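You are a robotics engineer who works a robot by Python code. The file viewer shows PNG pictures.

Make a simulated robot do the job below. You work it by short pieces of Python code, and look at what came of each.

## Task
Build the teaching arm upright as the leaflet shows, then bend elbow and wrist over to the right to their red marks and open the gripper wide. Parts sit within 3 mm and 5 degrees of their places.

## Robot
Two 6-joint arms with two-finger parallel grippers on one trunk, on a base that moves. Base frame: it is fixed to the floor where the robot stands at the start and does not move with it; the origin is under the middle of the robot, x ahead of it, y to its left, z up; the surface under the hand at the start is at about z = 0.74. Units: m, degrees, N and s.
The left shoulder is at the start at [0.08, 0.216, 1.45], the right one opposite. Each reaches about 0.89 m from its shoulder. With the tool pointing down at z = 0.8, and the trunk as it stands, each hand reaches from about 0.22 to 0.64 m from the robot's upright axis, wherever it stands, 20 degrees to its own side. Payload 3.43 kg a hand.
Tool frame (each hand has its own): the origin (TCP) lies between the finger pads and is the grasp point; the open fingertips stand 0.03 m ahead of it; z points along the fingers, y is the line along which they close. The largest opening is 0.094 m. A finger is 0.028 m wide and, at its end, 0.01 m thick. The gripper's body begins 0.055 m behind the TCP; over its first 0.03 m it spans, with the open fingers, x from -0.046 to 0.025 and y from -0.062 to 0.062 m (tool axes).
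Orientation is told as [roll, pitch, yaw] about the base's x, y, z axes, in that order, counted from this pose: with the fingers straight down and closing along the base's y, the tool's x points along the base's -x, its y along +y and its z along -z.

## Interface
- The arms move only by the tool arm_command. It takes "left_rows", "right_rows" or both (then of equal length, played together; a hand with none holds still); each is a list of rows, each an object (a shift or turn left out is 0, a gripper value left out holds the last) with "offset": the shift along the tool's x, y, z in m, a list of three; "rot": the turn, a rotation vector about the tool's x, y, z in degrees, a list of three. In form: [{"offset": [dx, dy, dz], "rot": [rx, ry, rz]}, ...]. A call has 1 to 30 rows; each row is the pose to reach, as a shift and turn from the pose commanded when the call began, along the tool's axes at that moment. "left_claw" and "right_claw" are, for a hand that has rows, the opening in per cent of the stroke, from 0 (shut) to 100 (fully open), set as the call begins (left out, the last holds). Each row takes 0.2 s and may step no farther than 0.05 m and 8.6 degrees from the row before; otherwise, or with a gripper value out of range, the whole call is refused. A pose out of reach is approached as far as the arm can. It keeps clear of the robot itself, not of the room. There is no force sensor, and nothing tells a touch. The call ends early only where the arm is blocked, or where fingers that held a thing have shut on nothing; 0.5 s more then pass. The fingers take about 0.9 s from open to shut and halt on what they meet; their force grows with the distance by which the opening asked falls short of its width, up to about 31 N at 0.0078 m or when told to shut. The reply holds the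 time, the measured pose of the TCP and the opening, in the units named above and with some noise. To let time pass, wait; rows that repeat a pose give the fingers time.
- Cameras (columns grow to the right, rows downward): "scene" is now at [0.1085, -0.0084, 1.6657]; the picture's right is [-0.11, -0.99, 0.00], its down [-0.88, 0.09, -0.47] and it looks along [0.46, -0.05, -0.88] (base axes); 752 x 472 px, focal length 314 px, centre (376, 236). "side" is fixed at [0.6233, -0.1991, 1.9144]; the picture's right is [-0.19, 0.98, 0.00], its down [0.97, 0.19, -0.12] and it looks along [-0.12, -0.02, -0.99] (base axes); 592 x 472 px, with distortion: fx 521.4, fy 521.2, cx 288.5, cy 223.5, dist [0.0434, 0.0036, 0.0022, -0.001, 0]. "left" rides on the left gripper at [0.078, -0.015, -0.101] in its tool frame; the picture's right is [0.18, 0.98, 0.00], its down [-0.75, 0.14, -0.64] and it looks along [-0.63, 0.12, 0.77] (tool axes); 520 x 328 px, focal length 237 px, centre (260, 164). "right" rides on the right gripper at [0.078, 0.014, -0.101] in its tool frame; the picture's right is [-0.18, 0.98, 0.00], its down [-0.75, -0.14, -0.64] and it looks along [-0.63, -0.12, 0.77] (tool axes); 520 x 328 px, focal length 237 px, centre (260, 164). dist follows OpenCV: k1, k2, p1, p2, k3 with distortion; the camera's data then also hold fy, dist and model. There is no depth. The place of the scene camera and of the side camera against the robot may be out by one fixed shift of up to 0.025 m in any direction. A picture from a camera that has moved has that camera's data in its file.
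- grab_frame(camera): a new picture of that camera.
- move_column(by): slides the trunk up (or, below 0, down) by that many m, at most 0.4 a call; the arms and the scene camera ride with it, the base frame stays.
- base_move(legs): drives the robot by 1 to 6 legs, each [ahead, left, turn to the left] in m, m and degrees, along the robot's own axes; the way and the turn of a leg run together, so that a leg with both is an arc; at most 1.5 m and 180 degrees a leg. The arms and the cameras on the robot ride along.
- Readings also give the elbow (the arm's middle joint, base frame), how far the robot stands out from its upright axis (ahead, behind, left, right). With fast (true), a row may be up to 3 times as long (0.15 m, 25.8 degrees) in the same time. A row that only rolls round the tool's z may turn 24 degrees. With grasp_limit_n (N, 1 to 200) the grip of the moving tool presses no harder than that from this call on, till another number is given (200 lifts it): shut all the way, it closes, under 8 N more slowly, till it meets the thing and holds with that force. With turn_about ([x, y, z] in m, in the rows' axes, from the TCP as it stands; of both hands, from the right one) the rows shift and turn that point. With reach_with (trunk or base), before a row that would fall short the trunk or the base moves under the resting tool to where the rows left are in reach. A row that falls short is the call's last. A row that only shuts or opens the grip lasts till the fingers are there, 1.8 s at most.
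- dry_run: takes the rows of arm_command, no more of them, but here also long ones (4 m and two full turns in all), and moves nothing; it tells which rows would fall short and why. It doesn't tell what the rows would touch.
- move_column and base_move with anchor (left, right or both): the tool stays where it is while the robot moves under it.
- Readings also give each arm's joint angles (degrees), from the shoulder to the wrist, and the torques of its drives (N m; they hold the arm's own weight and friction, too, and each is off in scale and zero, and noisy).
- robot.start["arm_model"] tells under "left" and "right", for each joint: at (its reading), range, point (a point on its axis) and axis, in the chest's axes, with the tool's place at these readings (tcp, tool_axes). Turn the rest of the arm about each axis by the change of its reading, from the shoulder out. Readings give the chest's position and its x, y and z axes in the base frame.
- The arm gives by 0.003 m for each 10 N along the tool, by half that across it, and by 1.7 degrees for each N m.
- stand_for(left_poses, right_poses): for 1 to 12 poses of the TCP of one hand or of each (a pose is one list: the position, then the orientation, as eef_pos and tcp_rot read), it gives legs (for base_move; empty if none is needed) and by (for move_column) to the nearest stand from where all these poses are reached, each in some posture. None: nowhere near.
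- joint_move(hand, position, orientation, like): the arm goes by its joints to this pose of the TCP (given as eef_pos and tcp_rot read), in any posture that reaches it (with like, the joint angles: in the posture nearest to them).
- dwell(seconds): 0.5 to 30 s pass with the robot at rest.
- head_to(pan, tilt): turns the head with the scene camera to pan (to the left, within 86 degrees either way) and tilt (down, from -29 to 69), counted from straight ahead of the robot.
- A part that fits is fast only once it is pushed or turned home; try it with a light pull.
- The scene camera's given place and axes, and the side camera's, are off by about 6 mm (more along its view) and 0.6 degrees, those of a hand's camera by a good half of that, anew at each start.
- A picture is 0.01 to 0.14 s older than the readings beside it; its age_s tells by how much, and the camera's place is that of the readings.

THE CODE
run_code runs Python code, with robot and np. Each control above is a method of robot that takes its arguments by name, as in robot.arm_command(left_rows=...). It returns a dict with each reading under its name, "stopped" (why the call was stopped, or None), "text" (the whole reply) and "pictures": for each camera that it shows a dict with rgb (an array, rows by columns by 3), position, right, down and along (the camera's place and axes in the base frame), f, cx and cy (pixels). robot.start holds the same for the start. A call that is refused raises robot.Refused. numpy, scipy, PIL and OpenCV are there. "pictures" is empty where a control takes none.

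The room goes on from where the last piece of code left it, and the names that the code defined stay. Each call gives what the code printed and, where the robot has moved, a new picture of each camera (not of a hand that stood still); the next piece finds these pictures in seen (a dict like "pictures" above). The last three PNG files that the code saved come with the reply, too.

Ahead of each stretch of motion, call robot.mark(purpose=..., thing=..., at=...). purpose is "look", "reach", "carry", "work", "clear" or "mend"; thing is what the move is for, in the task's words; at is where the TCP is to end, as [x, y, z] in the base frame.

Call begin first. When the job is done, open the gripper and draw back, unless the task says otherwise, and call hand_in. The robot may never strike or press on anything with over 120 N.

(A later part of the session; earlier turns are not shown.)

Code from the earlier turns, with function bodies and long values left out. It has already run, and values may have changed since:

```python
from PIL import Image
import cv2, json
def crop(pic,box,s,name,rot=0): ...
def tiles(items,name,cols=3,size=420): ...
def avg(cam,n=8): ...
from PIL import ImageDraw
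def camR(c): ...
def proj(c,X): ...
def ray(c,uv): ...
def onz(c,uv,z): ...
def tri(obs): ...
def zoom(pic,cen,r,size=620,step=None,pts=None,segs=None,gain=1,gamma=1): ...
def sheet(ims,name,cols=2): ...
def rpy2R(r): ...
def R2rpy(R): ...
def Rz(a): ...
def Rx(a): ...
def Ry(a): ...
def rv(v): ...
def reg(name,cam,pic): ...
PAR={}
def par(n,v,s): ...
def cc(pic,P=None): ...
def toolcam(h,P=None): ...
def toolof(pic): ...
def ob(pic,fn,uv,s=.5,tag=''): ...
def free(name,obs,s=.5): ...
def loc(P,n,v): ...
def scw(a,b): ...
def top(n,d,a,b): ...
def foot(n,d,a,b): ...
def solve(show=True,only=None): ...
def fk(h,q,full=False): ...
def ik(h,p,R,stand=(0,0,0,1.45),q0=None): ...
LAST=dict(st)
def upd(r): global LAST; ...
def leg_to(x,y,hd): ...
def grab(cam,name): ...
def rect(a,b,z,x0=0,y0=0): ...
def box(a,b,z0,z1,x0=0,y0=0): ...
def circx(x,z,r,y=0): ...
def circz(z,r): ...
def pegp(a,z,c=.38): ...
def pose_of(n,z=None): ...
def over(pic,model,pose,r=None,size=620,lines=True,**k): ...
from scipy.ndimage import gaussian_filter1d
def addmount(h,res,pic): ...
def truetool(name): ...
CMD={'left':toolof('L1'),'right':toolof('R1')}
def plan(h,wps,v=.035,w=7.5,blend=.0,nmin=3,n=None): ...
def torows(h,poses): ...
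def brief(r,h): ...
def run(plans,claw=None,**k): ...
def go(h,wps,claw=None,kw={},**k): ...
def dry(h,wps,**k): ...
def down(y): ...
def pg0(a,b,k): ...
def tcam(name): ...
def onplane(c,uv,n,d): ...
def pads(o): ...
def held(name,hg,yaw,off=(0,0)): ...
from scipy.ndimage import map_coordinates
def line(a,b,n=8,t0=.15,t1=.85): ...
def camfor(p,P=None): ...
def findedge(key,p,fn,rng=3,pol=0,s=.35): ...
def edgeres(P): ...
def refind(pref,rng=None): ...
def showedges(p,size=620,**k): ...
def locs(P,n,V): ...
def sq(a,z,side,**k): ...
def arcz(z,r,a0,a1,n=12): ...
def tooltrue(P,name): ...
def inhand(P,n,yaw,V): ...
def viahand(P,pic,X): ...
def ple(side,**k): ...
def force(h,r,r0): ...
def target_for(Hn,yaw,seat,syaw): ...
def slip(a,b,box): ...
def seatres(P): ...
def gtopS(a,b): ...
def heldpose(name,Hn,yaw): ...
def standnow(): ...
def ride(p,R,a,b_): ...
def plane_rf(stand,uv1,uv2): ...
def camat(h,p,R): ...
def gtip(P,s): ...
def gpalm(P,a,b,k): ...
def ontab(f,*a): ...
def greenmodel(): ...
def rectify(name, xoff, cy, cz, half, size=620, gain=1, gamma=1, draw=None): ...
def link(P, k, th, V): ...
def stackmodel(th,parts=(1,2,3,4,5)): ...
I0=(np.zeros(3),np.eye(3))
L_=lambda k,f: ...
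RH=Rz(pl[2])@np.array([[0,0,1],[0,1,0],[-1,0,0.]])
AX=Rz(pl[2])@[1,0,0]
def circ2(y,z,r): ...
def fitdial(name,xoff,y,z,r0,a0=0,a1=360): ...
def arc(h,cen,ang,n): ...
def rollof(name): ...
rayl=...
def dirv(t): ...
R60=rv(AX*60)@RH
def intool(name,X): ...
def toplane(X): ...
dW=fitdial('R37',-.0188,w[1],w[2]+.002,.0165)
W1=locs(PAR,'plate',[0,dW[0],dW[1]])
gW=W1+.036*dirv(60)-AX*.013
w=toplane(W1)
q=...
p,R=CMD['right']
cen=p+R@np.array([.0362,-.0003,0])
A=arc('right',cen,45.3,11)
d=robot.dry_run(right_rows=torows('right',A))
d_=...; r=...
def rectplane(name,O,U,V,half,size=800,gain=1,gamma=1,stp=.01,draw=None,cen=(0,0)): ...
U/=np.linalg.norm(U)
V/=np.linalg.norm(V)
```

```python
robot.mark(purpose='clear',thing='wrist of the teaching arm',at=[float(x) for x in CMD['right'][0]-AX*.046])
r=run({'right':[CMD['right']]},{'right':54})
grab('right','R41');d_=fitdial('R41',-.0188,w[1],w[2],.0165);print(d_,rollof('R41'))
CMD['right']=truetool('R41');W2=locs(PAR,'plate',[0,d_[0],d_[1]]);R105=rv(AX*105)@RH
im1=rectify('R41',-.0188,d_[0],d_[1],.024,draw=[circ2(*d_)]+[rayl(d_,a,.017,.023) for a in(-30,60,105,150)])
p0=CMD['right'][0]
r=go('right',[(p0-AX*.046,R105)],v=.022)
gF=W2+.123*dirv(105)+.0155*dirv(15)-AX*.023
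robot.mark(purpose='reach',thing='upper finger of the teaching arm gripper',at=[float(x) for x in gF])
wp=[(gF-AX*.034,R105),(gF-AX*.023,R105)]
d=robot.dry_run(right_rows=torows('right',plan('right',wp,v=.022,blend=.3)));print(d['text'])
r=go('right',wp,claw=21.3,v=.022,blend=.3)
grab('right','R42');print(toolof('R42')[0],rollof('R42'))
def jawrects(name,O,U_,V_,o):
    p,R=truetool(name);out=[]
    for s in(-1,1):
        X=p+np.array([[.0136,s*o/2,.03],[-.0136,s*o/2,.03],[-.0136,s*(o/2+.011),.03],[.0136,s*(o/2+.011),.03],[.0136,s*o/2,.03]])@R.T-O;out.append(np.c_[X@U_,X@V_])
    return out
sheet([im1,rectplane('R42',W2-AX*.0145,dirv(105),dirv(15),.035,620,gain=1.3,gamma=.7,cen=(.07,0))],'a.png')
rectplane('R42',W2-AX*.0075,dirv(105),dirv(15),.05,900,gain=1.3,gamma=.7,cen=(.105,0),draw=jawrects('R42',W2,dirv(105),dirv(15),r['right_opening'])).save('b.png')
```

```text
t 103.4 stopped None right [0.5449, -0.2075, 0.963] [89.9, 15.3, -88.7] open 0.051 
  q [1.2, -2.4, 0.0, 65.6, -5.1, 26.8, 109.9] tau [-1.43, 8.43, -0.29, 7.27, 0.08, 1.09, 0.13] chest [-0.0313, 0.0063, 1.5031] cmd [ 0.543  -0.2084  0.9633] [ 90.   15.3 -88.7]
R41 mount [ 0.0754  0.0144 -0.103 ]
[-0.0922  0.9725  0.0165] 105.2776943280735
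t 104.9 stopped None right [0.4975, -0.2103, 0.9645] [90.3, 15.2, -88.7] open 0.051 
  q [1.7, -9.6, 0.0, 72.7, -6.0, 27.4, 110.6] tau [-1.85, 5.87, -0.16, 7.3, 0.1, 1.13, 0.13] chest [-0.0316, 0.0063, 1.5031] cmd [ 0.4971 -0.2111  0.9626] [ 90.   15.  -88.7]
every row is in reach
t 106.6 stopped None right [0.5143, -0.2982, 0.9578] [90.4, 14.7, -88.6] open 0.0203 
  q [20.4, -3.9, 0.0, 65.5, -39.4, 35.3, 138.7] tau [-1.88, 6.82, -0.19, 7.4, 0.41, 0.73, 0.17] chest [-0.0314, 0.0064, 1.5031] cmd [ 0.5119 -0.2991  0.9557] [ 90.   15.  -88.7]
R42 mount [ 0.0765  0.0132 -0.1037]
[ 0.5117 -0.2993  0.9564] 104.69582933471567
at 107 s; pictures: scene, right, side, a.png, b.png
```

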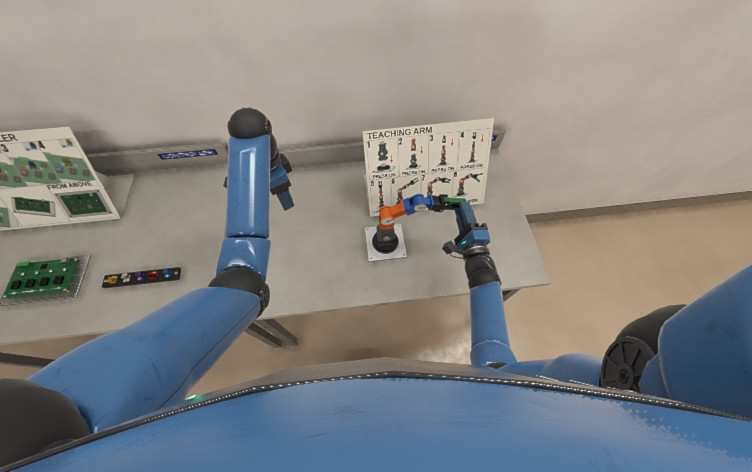

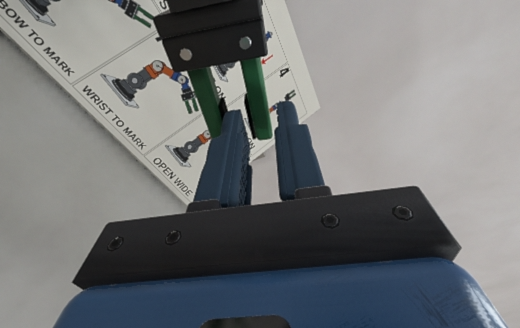

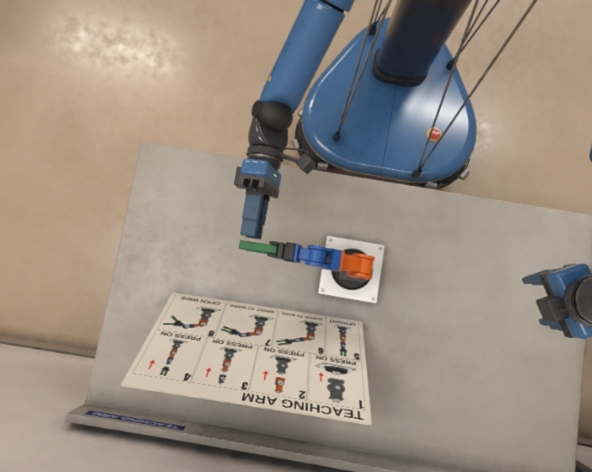

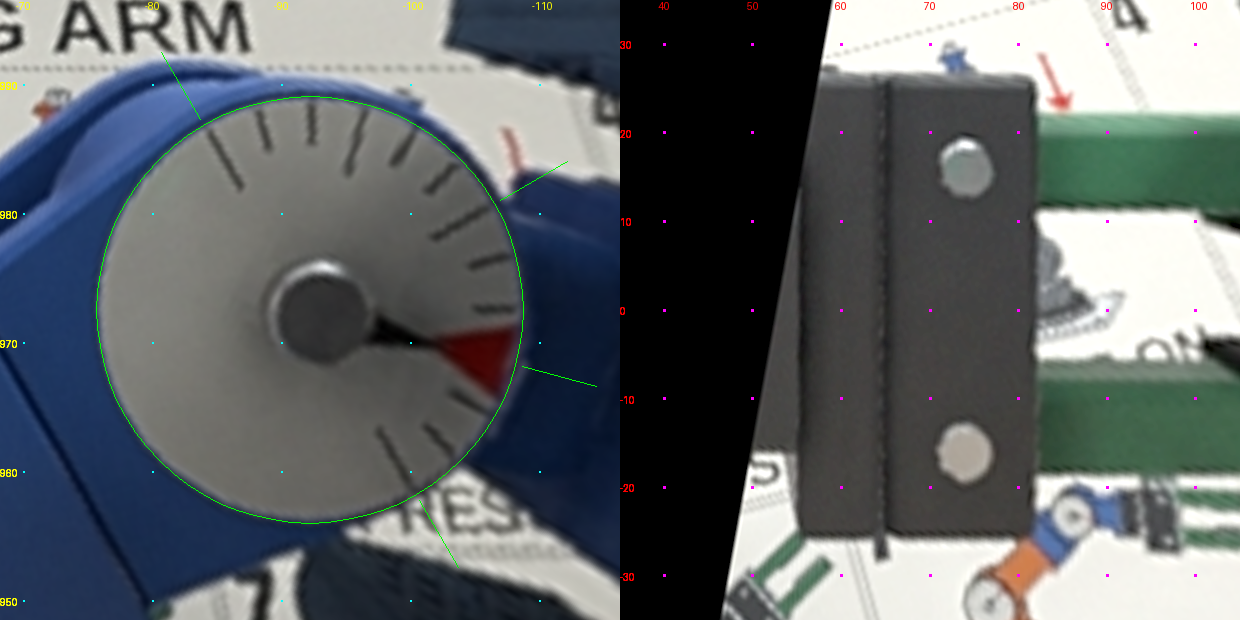

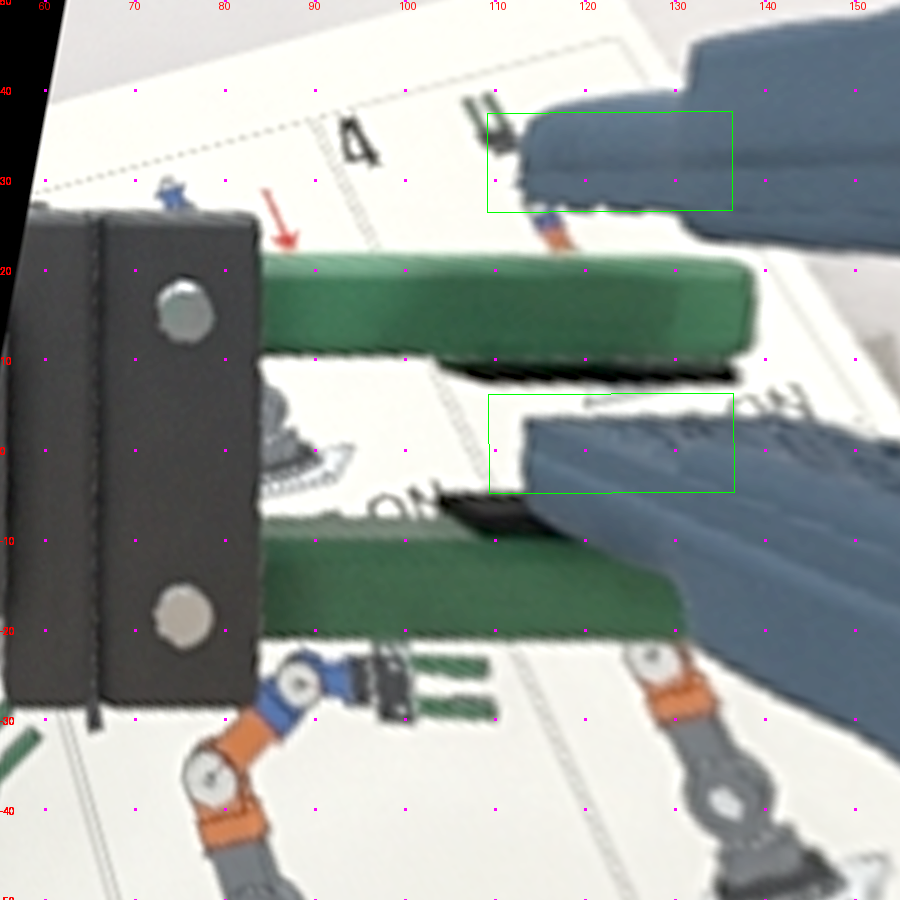

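```python
CMD['right']=truetool('R42')
gF=W2+.122*dirv(105)+.0153*dirv(15)-AX*.023
r=go('right',[(gF,R105)],v=.012)
grab('right','R43')
r=run({'right':[CMD['right']]},{'right':0},grasp_limit_n=20)
grab('right','R44');print(toolof('R43')[0],toolof('R44')[0],rollof('R44'))
ims=[rectplane(n,W2-AX*.0145,dirv(105),dirv(15),.05,620,gain=1.3,gamma=.7,cen=(.1,0)) for n in('R43','R44')]
PV=W2+.074*dirv(105)+.016*dirv(15)
if .008<r['right_opening']<.016 and not r['stopped']:
    A=arc('right',PV,-27,9)
    robot.mark(purpose='work',thing='open the gripper wide',at=[float(x) for x in A[-1][0]])
    r=run({'right':A})
    grab('right','R45');grab('scene','sc45');print(toolof('R45')[0],rollof('R45'))
    ims+=[rectplane('R45',W2-AX*.0145,dirv(105),dirv(15),.05,620,gain=1.3,gamma=.7,cen=(.1,0)),over('sc45',stackmodel([60,45]),I0,gain=1.3)]
sheet(ims,'a.png')
```

```text
t 107.7 stopped None right [0.5369, -0.296, 0.9561] [90.3, 15.3, -89.1] open 0.0203 
  q [18.3, -0.3, 0.0, 61.3, -34.7, 34.4, 135.1] tau [-1.55, 8.21, -0.27, 7.7, 0.19, 0.8, 0.23] chest [-0.0314, 0.0062, 1.5031] cmd [ 0.5349 -0.2976  0.9558] [ 90.   15.  -88.7]
R43 mount [ 0.0762  0.0133 -0.1019]
t 108.6 stopped None right [0.5367, -0.2963, 0.9562] [90.0, 15.1, -89.2] open 0.0144 
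  q [18.3, -0.5, 0.0, 61.7, -35.3, 33.9, 135.6] tau [-1.13, 8.65, -0.25, 8.06, 0.42, 0.98, 0.26] chest [-0.0313, 0.0063, 1.5031] cmd [ 0.5349 -0.2976  0.9558] [ 90.   15.  -88.7]
R44 mount [ 0.0783  0.0144 -0.1031]
[ 0.5358 -0.2978  0.9548] [ 0.5347 -0.2961  0.9567] 105.15989733903537
t 110.6 stopped None right [0.5353, -0.2977, 0.978] [89.9, -11.6, -88.9] open 0.0143 
  q [18.5, -2.9, 0.0, 69.4, -41.2, 29.9, 115.6] tau [-2.12, 7.55, -0.08, 7.74, 0.11, 0.95, 0.2] chest [-0.03, 0.0053, 1.5038] cmd [ 0.5349 -0.2985  0.9781] [ 90.  -12.  -88.7]
R45 mount [ 0.0769  0.0152 -0.1017]
[ 0.5344 -0.2987  0.9797] 78.21920078717503
at 111 s; pictures: scene, right, side, a.png
```

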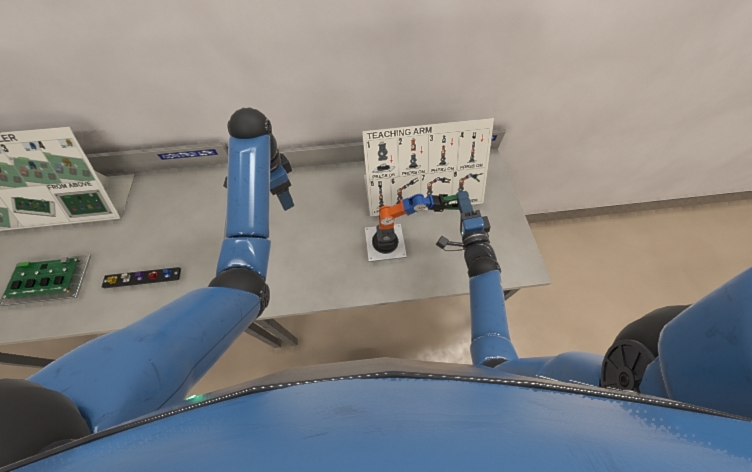

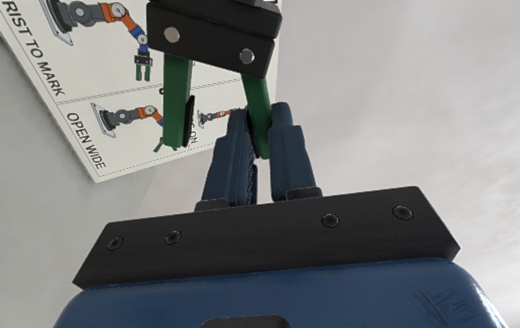

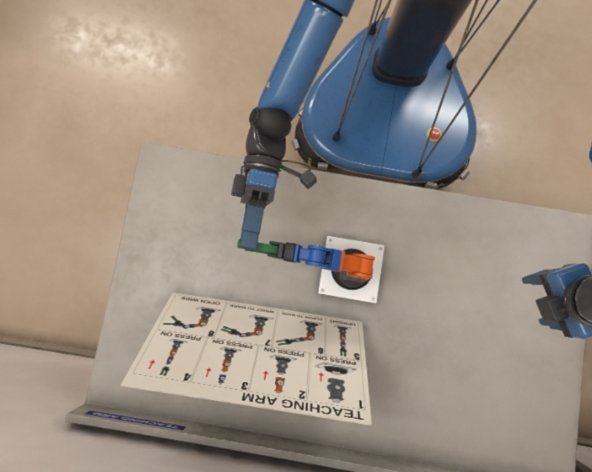

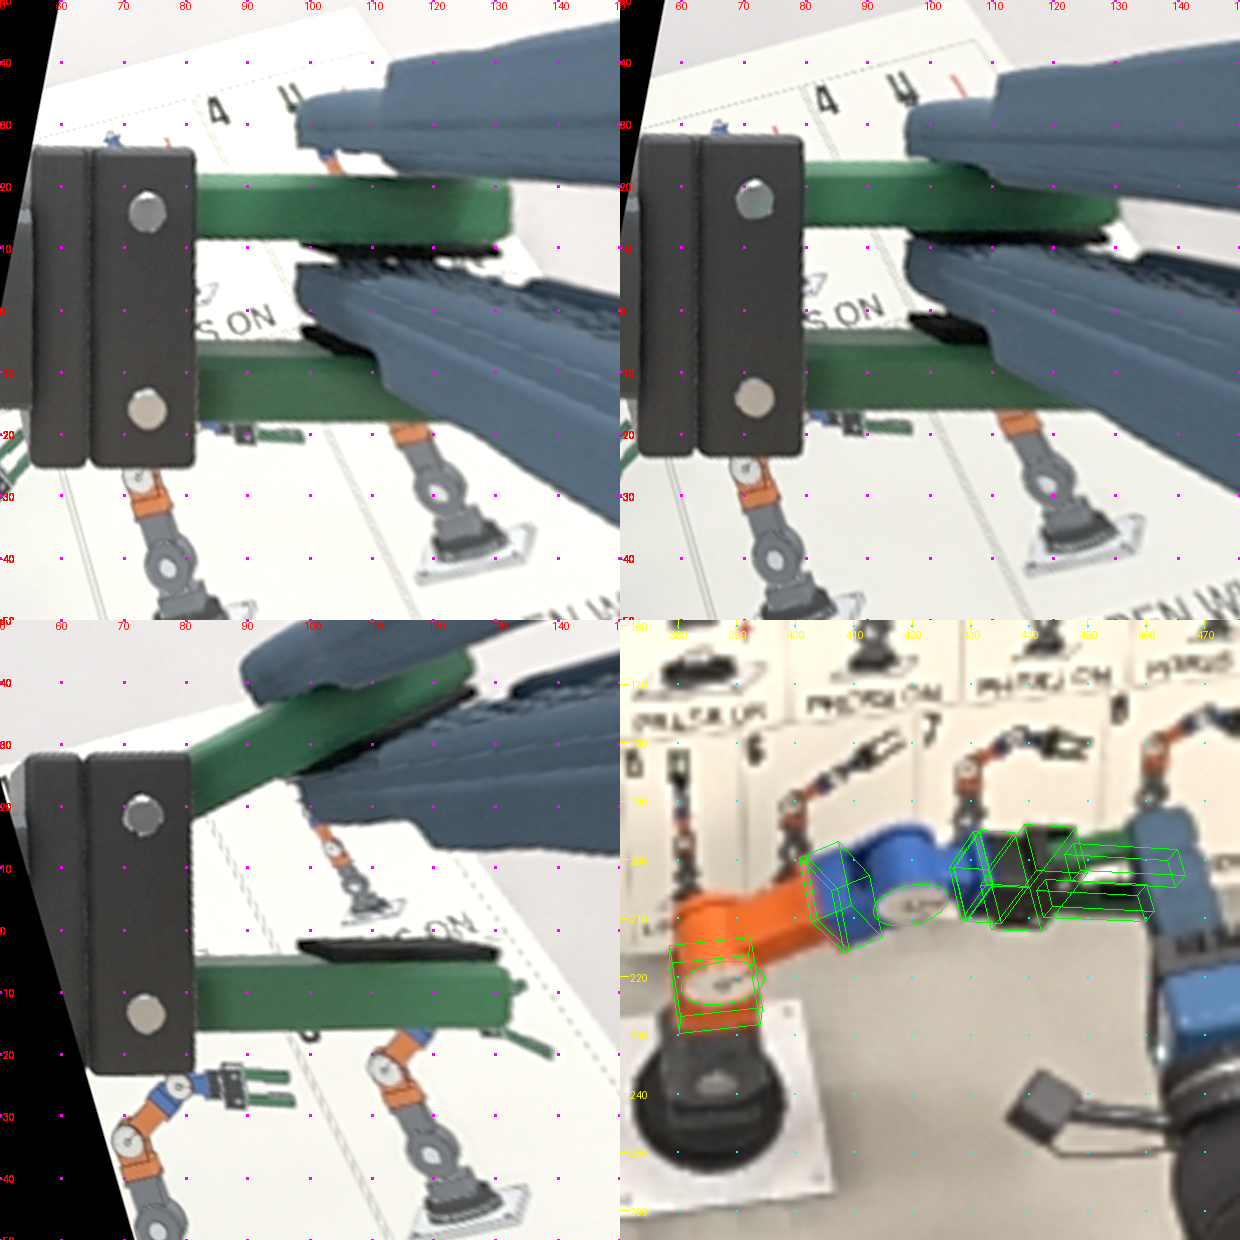

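```python
def pins(name):
    im=np.array(rectplane(name,W2-AX*.0145,dirv(105),dirv(15),.03,600,stp=1.,cen=(.074,0))).astype(float);g=im.min(2)
    out=[]
    for v0 in(.016,-.016):
        cx,cy=300,300-v0*1e4;Y,X=np.mgrid[:600,:600]
        k=np.hypot(*np.mgrid[-50:51,-50:51]);K=(k<30)/(k<30).sum()-((k>36)&(k<50))/((k>36)&(k<50)).sum()
        s=cv2.filter2D(g,-1,K);s[np.hypot(X-cx,Y-cy)>55]=-1e9;cy,cx=np.unravel_index(s.argmax(),s.shape)
        m=np.hypot(X-cx,Y-cy)<45;th=(np.median(g[np.hypot(X-cx,Y-cy)<25])+np.percentile(g[m],15))/2;b=m&(g>th)
        out.append((.074+(X[b].mean()+.5-300)/1e4,(300-Y[b].mean()-.5)/1e4))
    out=np.array(out);return out,105+np.degrees(np.arctan2(out[0,0]-out[1,0],out[0,1]-out[1,1]))
def fingerangle(name,pv,a0,side,rs=(.014,.028)):
    # angle (deg, + = up) of a green finger from its silhouette edge; side +1 upper edge, -1 lower edge
    c=cc(name);img=c['rgb'].astype(float);a=np.radians(a0);u=np.array([np.cos(a),np.sin(a)]);n_=np.array([-u[1],u[0]]);pts=[]
    for s in np.linspace(*rs,15):
        t=np.linspace(.001,.012,111)*side;Q=pv+s*u+t[:,None]*n_;uv=proj(c,W2-AX*.0075+Q[:,:1]*dirv(105)+Q[:,1:]*dirv(15))-.5
        px=map_coordinates(img[:,:,0],[uv[:,1],uv[:,0]],order=1);pts.append((s,t[gaussian_filter1d(px,3,order=1).argmax()]))
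    pts=np.array(pts);k=np.polyfit(pts[:,0],pts[:,1],1);return round(a0+np.degrees(k[0]),1),round(float(np.std(pts[:,1]-np.polyval(k,pts[:,0]))*1000),2)
for n in('R42','R43','R44','R45'):
    o,a=pins(n);print(n,o.ravel(),round(a,2),'upper',fingerangle(n,o[0],26 if n=='R45' else 0,1,(.012,.022)),fingerangle(n,o[0],26 if n=='R45' else 0,-1,(.011,.021)),'lower',fingerangle(n,o[1],0,-1,(.012,.05) if n=='R45' else (.012,.036)))
```

```text
R42 [ 0.0741  0.0161  0.0739 -0.0161] 105.21 upper (np.float64(0.6), 0.05) (np.float64(-0.2), 0.05) lower (np.float64(-0.2), 0.15)
R43 [ 0.0738  0.0158  0.0738 -0.016 ] 105.02 upper (np.float64(-1.1), 0.04) (np.float64(-0.3), 0.04) lower (np.float64(7.5), 1.34)
R44 [ 0.0717  0.0178  0.0718 -0.0141] 104.96 upper (np.float64(0.4), 0.04) (np.float64(-0.1), 0.05) lower (np.float64(9.3), 1.31)
R45 [ 0.073   0.0185  0.0736 -0.0135] 104.08 upper (np.float64(26.1), 0.1) (np.float64(27.4), 0.04) lower (np.float64(-1.3), 0.81)
at 111 s; pictures: none, as the robot has not moved
```

```python
A=arc('right',PV,-4,4);A=[(p-dirv(15)*.001*(i+1)/4,R) for i,(p,R) in enumerate(A)]
r=run({'right':A})
grab('right','R46');o,a=pins('R46');print(o.ravel(),round(a,2),rollof('R46'),'upper',fingerangle('R46',o[0],30,1,(.012,.022)),fingerangle('R46',o[0],30,-1,(.012,.021)))
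rectplane('R46',W2-AX*.0145,dirv(105),dirv(15),.05,620,gain=1.3,gamma=.7,cen=(.1,.01)).save('a.png')
```

```text
t 111.8 stopped None right [0.5355, -0.2964, 0.9821] [89.9, -15.3, -88.9] open 0.0143 
  q [18.4, -3.1, 0.0, 70.2, -41.6, 29.5, 112.3] tau [-3.01, 7.33, -0.27, 7.83, -0.09, 1.03, 0.06] chest [-0.0301, 0.0051, 1.5038] cmd [ 0.5349 -0.2975  0.9804] [ 90.  -16.  -88.7]
R46 mount [ 0.0768  0.0139 -0.102 ]
[ 0.0727  0.0184  0.073  -0.0137] 104.4 74.61685748464224 upper (np.float64(30.8), 0.05) (np.float64(30.5), 0.05)
at 112 s; pictures: scene, right, side, a.png
```

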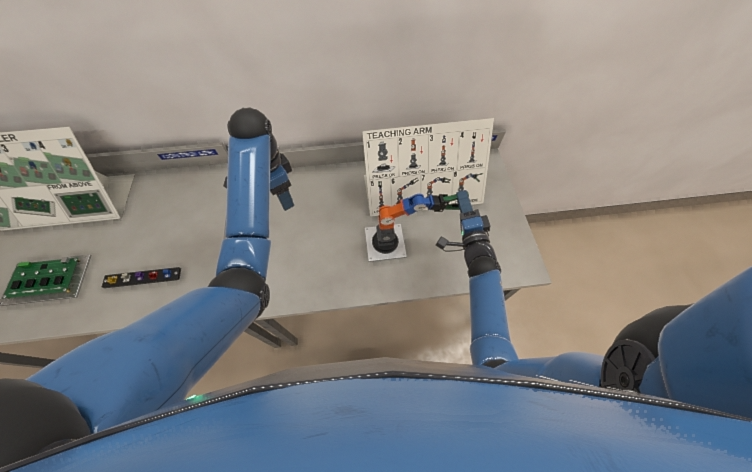

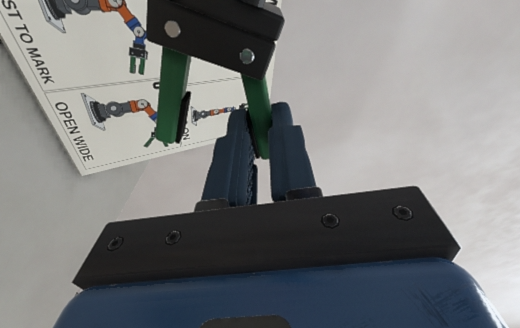

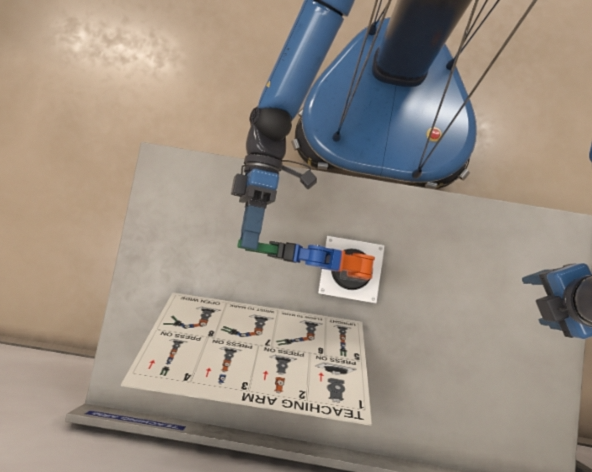

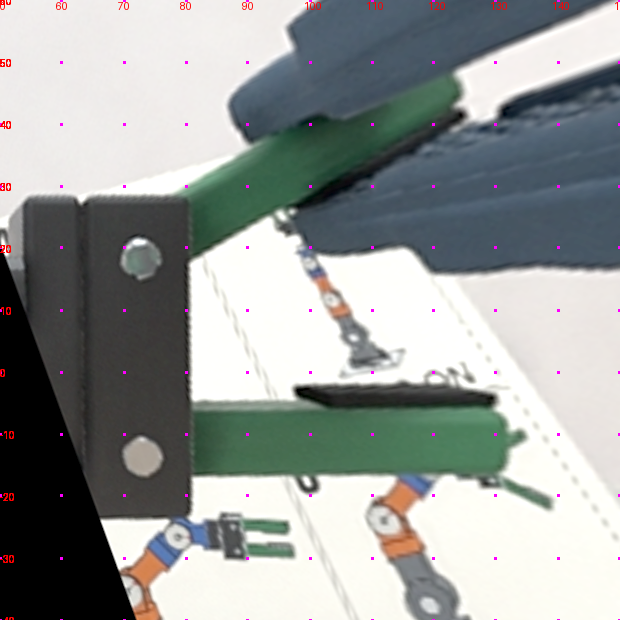

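```python
ims=[]
for n in('R37','R38','R39','R35','sc15'):
    res_=[]
    for cen_ in((.392,.107),(.279,.107)):
        im=rectplane(n,PAR['lf_bl'],U,V,.025,400,cen=cen_,stp=1.);a=np.array(im).astype(float)
        gr=(a[...,1]-a[...,0])/(a[...,1]+a[...,0]+20);m=(gr>.085).astype(np.uint8)
        k,lab,stt,_=cv2.connectedComponentsWithStats(m)
        for i in np.argsort(-stt[1:,4])[:2]+1:
            Y,X=np.nonzero(lab==i);ev,evec=np.linalg.eigh(np.cov(X,-Y));v=evec[:,1]*np.sign(evec[0,1]);s=v[1]/v[0]
            res_.append(round(float(np.degrees(np.arctan((.319*s+.0185)/.332))+15),1))
        if cen_[0]>.3: ims.append(im)
    print(n,res_)
sheet(ims,'a.png',3)
```

```text
R37 [28.1, -28.3, -0.5, -0.1]
R38 [-26.9, 28.7, 0.4, 0.2]
R39 [29.1, -28.2, -0.3, -0.6]
R35 [29.4, 46.6, 1.7, -0.2]
sc15 [-26.4, 44.7]
at 112 s; pictures: a.png
```

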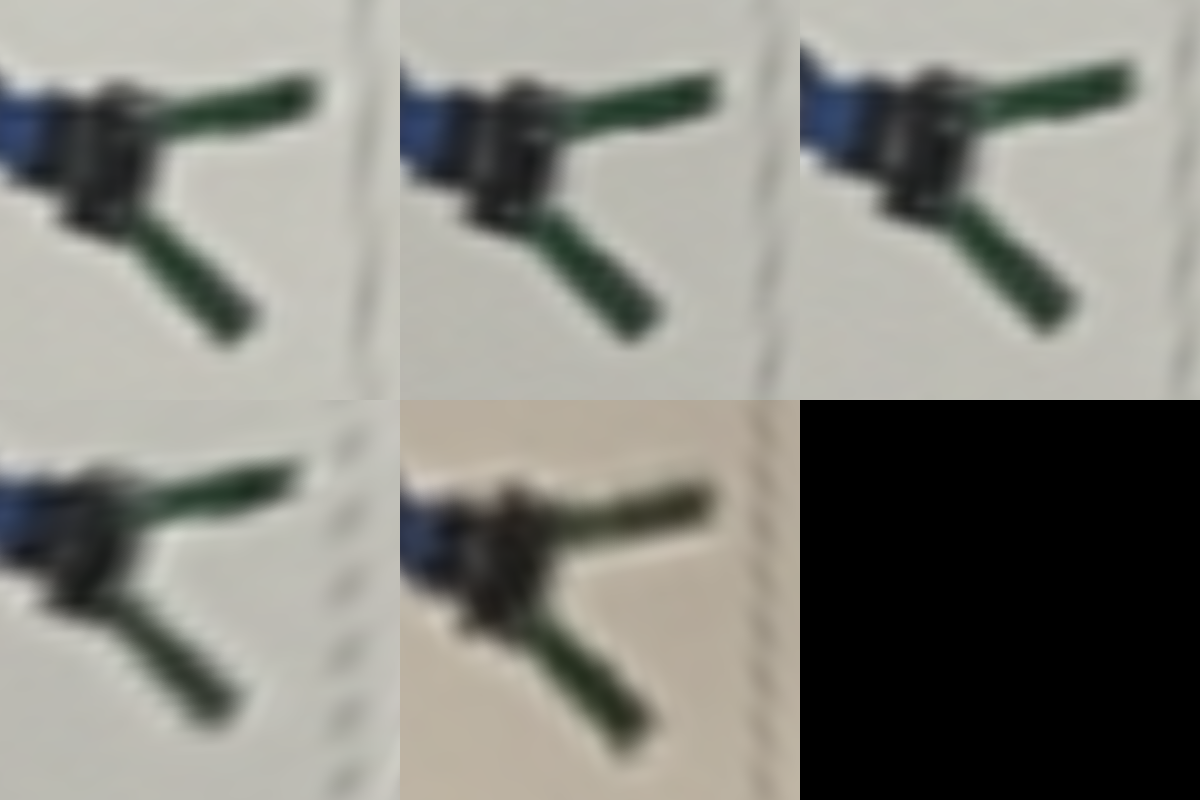

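```python
robot.mark(purpose='clear',thing='upper finger of the teaching arm gripper',at=[float(x) for x in CMD['right'][0]-AX*.03])
r=run({'right':[CMD['right']]},{'right':28})
grab('right','R47');o,a=pins('R47');print(o.ravel(),round(a,2),'upper',fingerangle('R47',o[0],30,1,(.012,.022)),fingerangle('R47',o[0],30,-1,(.012,.021)),'lower',fingerangle('R47',o[1],0,-1,(.018,.045)))
CMD['right']=truetool('R47');p0,R_=CMD['right']
PL_=W2+o[1,0]*dirv(105)+o[1,1]*dirv(15);aL=a;RL=rv(AX*aL)@RH
gL=PL_+.048*dirv(aL)+.001*dirv(aL-90)-AX*.023
wp=[(p0-AX*.031,R_),(gL-AX*.031,RL),(gL,RL)]
PP=plan('right',wp,v=.014,w=7,blend=.35)
for p,R in PP: print(round((p-W2)@AX+.03,3),round((p-W2)@dirv(15),3),end=' | ')
sv=CMD['right'];CMD['right']=PP[-1];A=arc('right',PL_,32,9);CMD['right']=sv
d=robot.dry_run(right_rows=torows('right',PP+A));print(d['text']);print(ik('right',*A[-1],standnow()+(1.503,),q0=LAST['right_joint angles']))
if 'every row' in d['text']:
    robot.mark(purpose='reach',thing='lower finger of the teaching arm gripper',at=[float(x) for x in gL])
    r=run({'right':PP})
    grab('right','R48');o,a=pins('R48');PL2=W2+o[1,0]*dirv(105)+o[1,1]*dirv(15);print(o.ravel(),a,rollof('R48'),'pin in tool',intool('R48',PL2))
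    rectplane('R48',W2-AX*.0145,dirv(105),dirv(15),.05,620,gain=1.3,gamma=.7,cen=(.1,0)).save('a.png')
```

```text
t 112.6 stopped None right [0.5358, -0.2956, 0.9811] [89.9, -15.9, -88.9] open 0.026 
  q [18.3, -3.1, 0.0, 70.1, -41.4, 29.5, 111.7] tau [-1.01, 8.48, -0.31, 7.36, 0.24, 0.81, 0.15] chest [-0.031, 0.0068, 1.5032] cmd [ 0.5349 -0.2975  0.9804] [ 90.  -16.  -88.7]
R47 mount [ 0.0767  0.0138 -0.1023]
[ 0.0742  0.0174  0.0744 -0.0148] 104.64 upper (np.float64(30.5), 0.04) (np.float64(30.4), 0.04) lower (np.float64(1.1), 0.96)
0.002 0.04 | -0.008 0.04 | -0.021 0.039 | -0.024 0.03 | -0.024 0.018 | -0.024 0.006 | -0.024 -0.006 | -0.019 -0.013 | -0.006 -0.013 | 0.004 -0.013 | 0.007 -0.013 | every row is in reach
(array([ 15.,   7.,   0.,  40., -23.,  45., 153.]), 0.0)
t 115.2 stopped None right [0.5358, -0.2891, 0.9285] [90.1, 14.6, -88.7] open 0.026 
  q [17.2, 3.4, 0.0, 50.8, -29.1, 39.8, 127.9] tau [-1.7, 9.11, -0.4, 6.45, 0.33, 0.85, 0.17] chest [-0.032, 0.0064, 1.5037] cmd [ 0.5348 -0.2905  0.9279] [ 90.   14.6 -88.7]
R48 mount [ 0.077   0.0139 -0.1029]
[ 0.0736  0.017   0.0736 -0.0154] 104.89959243728433 104.6261644158119 pin in tool [ 0.0482 -0.0016  0.0239]
at 115 s; pictures: scene, right, side, a.png
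```

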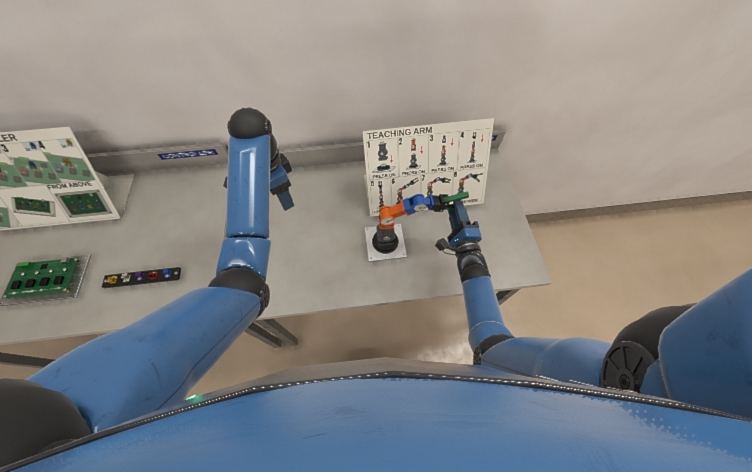

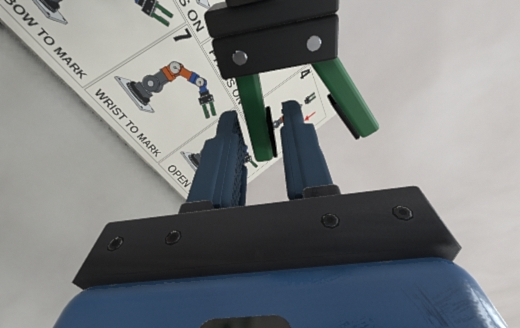

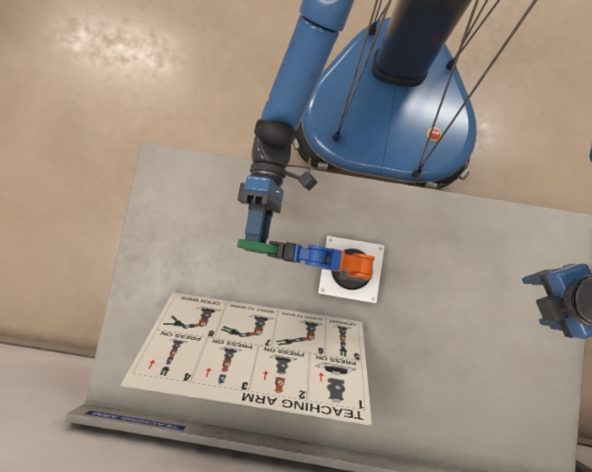

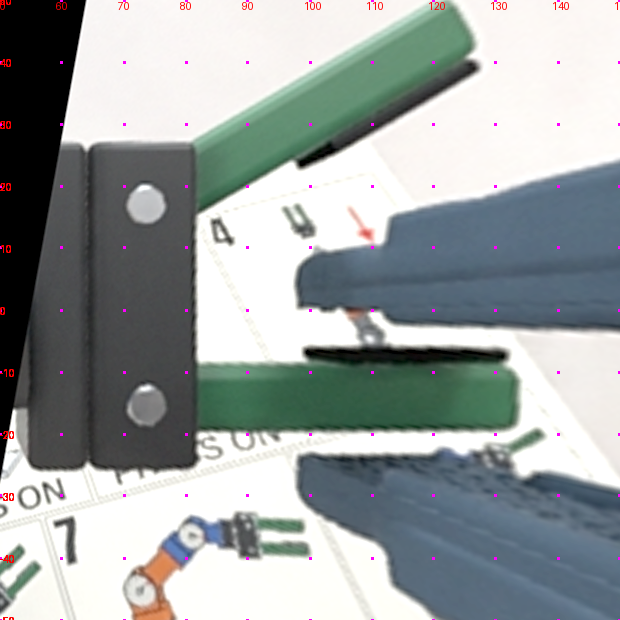

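```python
r=run({'right':[CMD['right']]},{'right':0})
p,R=CMD['right'];cen=p+R@np.array([.0482,-.0015,0])
if .008<r['right_opening']<.017:
    A=arc('right',cen,31,10)
    robot.mark(purpose='work',thing='open the gripper wide',at=[float(x) for x in A[-1][0]])
    r=run({'right':A})
    grab('right','R49');grab('scene','sc49');o,a=pins('R49');print(o.ravel(),round(a,2),rollof('R49'),'lower',fingerangle('R49',o[1],-30,1,(.012,.021)),fingerangle('R49',o[1],-30,-1,(.012,.022)),'upper',fingerangle('R49',o[0],30,1,(.014,.05)))
    sheet([rectplane('R49',W2-AX*.0145,dirv(105),dirv(15),.06,620,gain=1.3,gamma=.7,cen=(.1,0)),over('sc49',stackmodel([60,45],(1,2,3,4)),I0,gain=1.3)],'a.png')
```

```text
t 116.4 stopped None right [0.5362, -0.2891, 0.9282] [90.0, 14.8, -88.6] open 0.014 
  q [17.3, 3.5, 0.0, 50.7, -29.6, 39.8, 128.3] tau [-1.11, 9.24, -0.36, 6.61, 0.23, 0.94, 0.21] chest [-0.032, 0.0063, 1.5037] cmd [ 0.5348 -0.2905  0.9279] [ 90.   14.6 -88.7]
t 118.6 stopped None right [0.5362, -0.2775, 0.9048] [90.0, 45.3, -88.7] open 0.014 
  q [15.0, 7.6, 0.0, 39.2, -22.8, 45.5, 151.8] tau [-1.15, 11.31, -0.2, 6.46, 0.61, 1.26, 0.33] chest [-0.0323, 0.0069, 1.5037] cmd [ 0.5345 -0.2782  0.9052] [ 90.   45.6 -88.7]
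R49 mount [ 0.077   0.0133 -0.1019]
[ 0.0744  0.0141  0.0733 -0.0168] 107.09 135.3907672213695 lower (np.float64(-29.7), 1.66) (np.float64(-31.7), 1.53) upper (np.float64(32.4), 0.66)
at 119 s; pictures: scene, right, side, a.png
```

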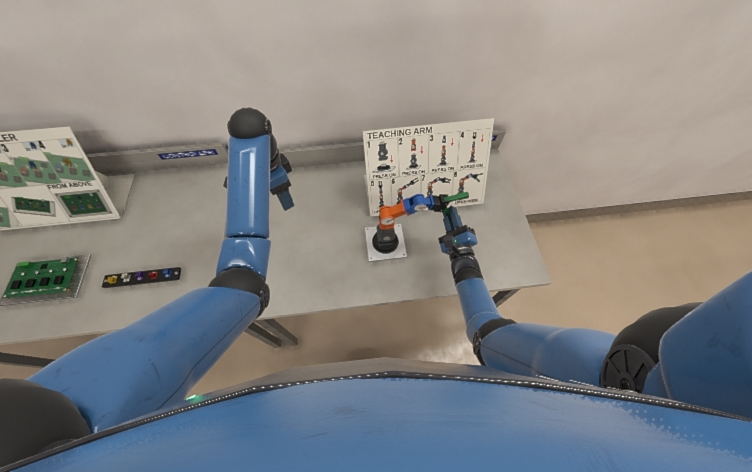

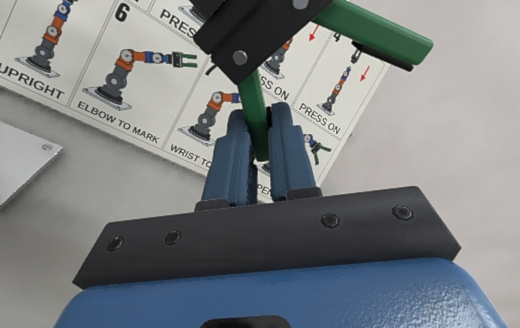

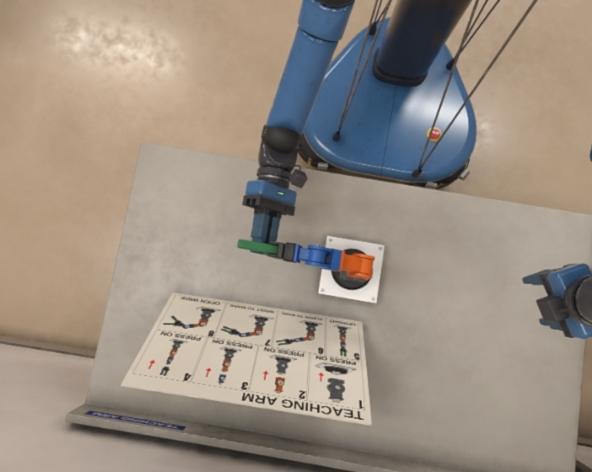

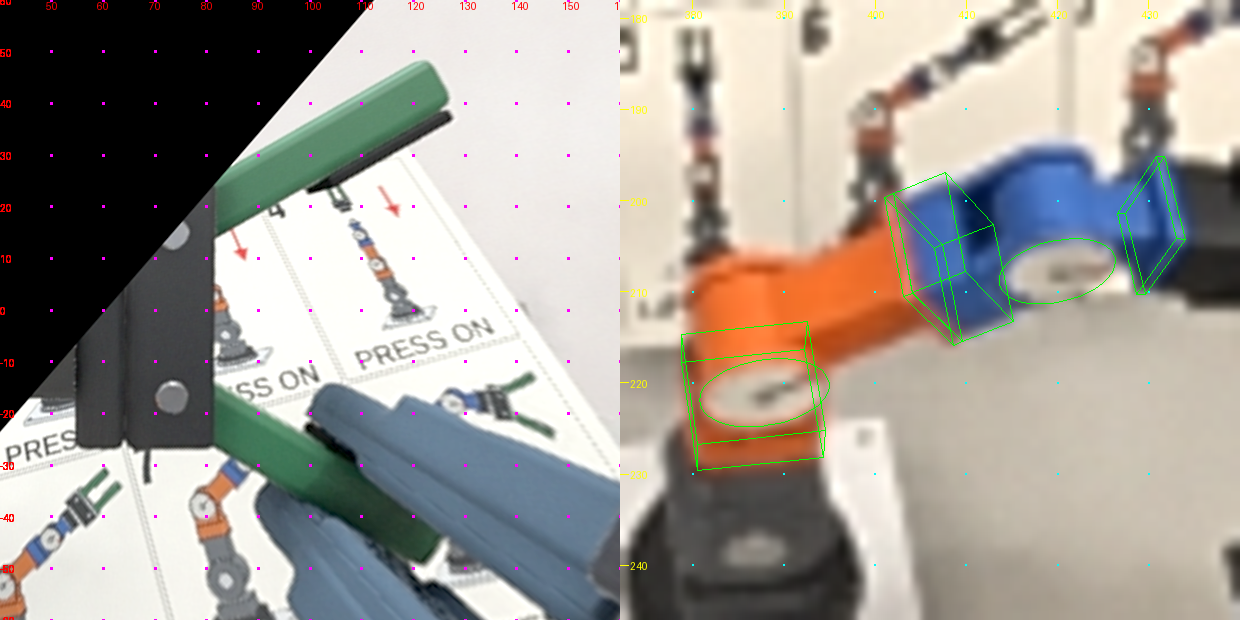

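```python
pE=np.array([.41,-.19,.95])
robot.mark(purpose='clear',thing='teaching arm',at=[float(x) for x in pE])
r=run({'right':[CMD['right']]},{'right':32},grasp_limit_n=200)
if r['right_opening']<.026: r=run({'right':[CMD['right']]})
grab('right','R50');p0,R_=CMD['right']
r=go('right',[(p0-AX*.045,R_)],v=.022)
wp=[(pE,RH)]
d=robot.dry_run(right_rows=torows('right',plan('right',wp)));print(d['text'])
if 'every row' in d['text']:
    r=go('right',wp,claw=100)
grab('right','R51');grab('scene','sc51');grab('side','sd51')
dE=fitdial('R51',-.0205,0,.921,.0195);dW=fitdial('R51',-.0188,-.0905,.9725,.0165);print(dE,dW,np.degrees(np.arctan2(dE[0]-dW[0],dW[1]-dE[1])))
sheet([rectify('R51',-.0205,dE[0],dE[1],.026,draw=[rayl(dE,60,.02,.026)]),rectify('R51',-.0188,dW[0],dW[1],.024,draw=[rayl(dW,a,.017,.023) for a in(-30,60,105,150)])],'a.png')
rectify('R51',-.012,-.1,.95,.135,1100,gain=1.2,gamma=.8).save('b.png')
o,a=pins('R51');print(o.ravel(),round(a,2),'lower',fingerangle('R51',o[1],-30,-1,(.016,.055)),'upper',fingerangle('R51',o[0],30,1,(.016,.055)))
```

```text
t 119.5 stopped None right [0.5363, -0.2775, 0.9066] [90.1, 45.9, -88.6] open 0.0301 
  q [14.9, 7.5, 0.0, 39.6, -22.8, 45.3, 152.3] tau [-1.49, 9.97, -0.21, 5.72, 0.24, 1.06, 0.21] chest [-0.0321, 0.0064, 1.5037] cmd [ 0.5345 -0.2782  0.9052] [ 90.   45.6 -88.7]
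R50 mount [ 0.0771  0.0138 -0.1008]
t 120.8 stopped None right [0.4908, -0.2799, 0.9052] [90.0, 45.9, -88.7] open 0.0301 
  q [18.0, -1.0, 0.0, 50.1, -27.8, 44.3, 156.6] tau [-1.48, 7.66, -0.19, 6.01, 0.33, 1.04, 0.15] chest [-0.0322, 0.0064, 1.5037] cmd [ 0.4895 -0.2792  0.9052] [ 90.   45.6 -88.7]
every row is in reach
t 125.3 stopped None right [0.4116, -0.1888, 0.9494] [-68.4, -89.9, 69.4] open 0.0938 
  q [-5.7, -20.5, 0.0, 78.2, 9.2, 32.6, -7.8] tau [-1.4, 2.01, -0.21, 7.11, -0.15, 1.0, 0.25] chest [-0.0321, 0.0064, 1.5037] cmd [ 0.41 -0.19  0.95] [  1.3 -90.    0. ]
R51 mount [ 0.0774  0.0154 -0.1031]
[0.0002 0.921  0.0195] [-0.09    0.9719  0.0166] 60.53286030624471
[ 0.0723  0.0158  0.072  -0.0161] 105.55 lower (np.float64(-30.7), 0.06) upper (np.float64(29.9), 0.12)
at 125 s; pictures: scene, right, side, a.png, b.png
```

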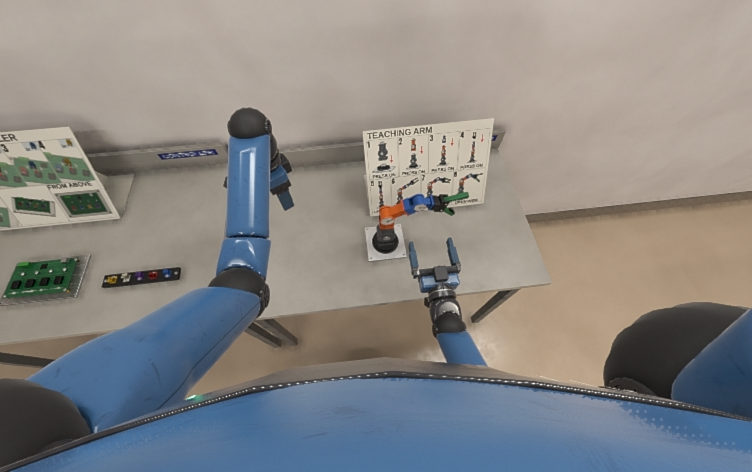

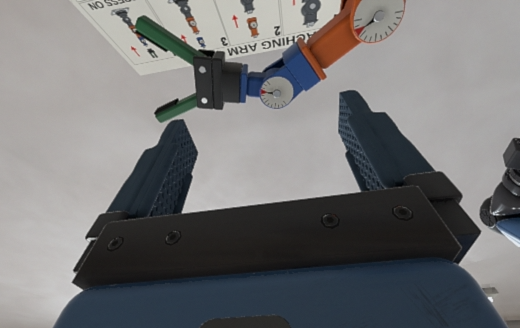

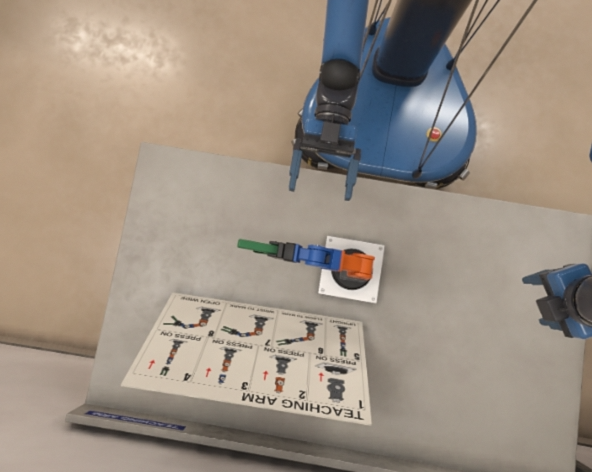

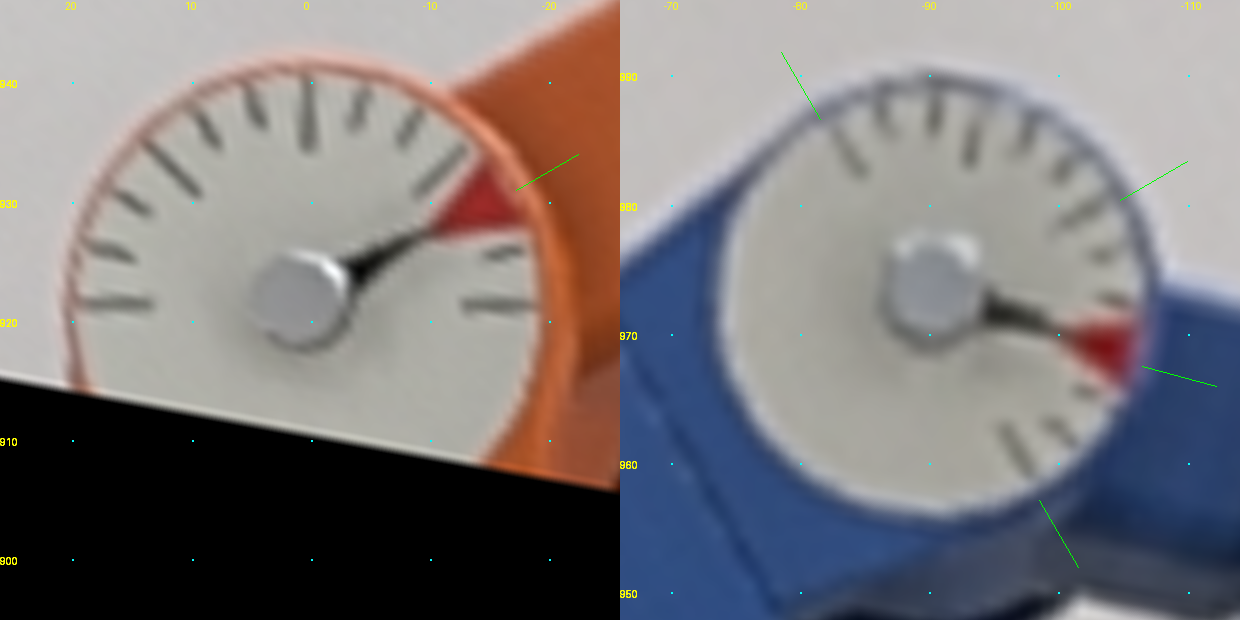

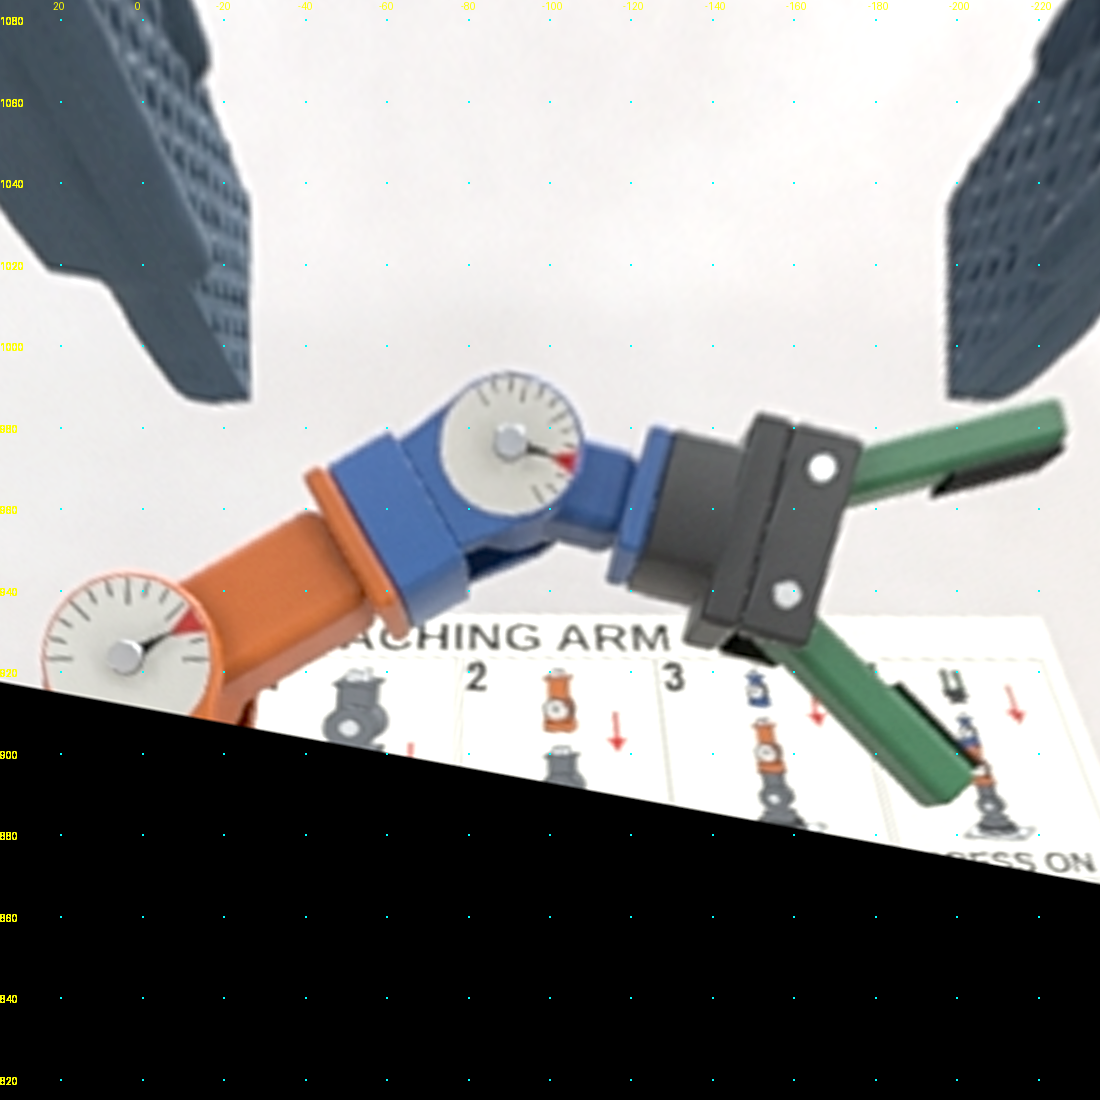

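```python
r=upd(robot.dwell(seconds=2));grab('right','R52');grab('side','sd52')
dE=fitdial('R52',-.0205,0,.921,.0195);dW=fitdial('R52',-.0188,-.0905,.9725,.0165);o,a=pins('R52')
print('elbow',np.degrees(np.arctan2(dE[0]-dW[0],dW[1]-dE[1])),'palm',a,fingerangle('R52',o[1],-30,-1,(.016,.055)),fingerangle('R52',o[0],30,1,(.016,.055)))
print('gripper px',slip('R51','R52',(150,75,250,115)),'leaflet since start',slip('sd0','sd52',(130,310,370,420)))
```

```text
R52 mount [ 0.0784  0.014  -0.1034]
elbow 60.71656632547202 palm 105.75535117380471 (np.float64(-30.8), 0.08) (np.float64(29.4), 0.06)
gripper px (1.0, array([0.2 , 0.06])) leaflet since start (0.994, array([ 0.01, -0.01]))
at 127 s; pictures: scene, right, side
```

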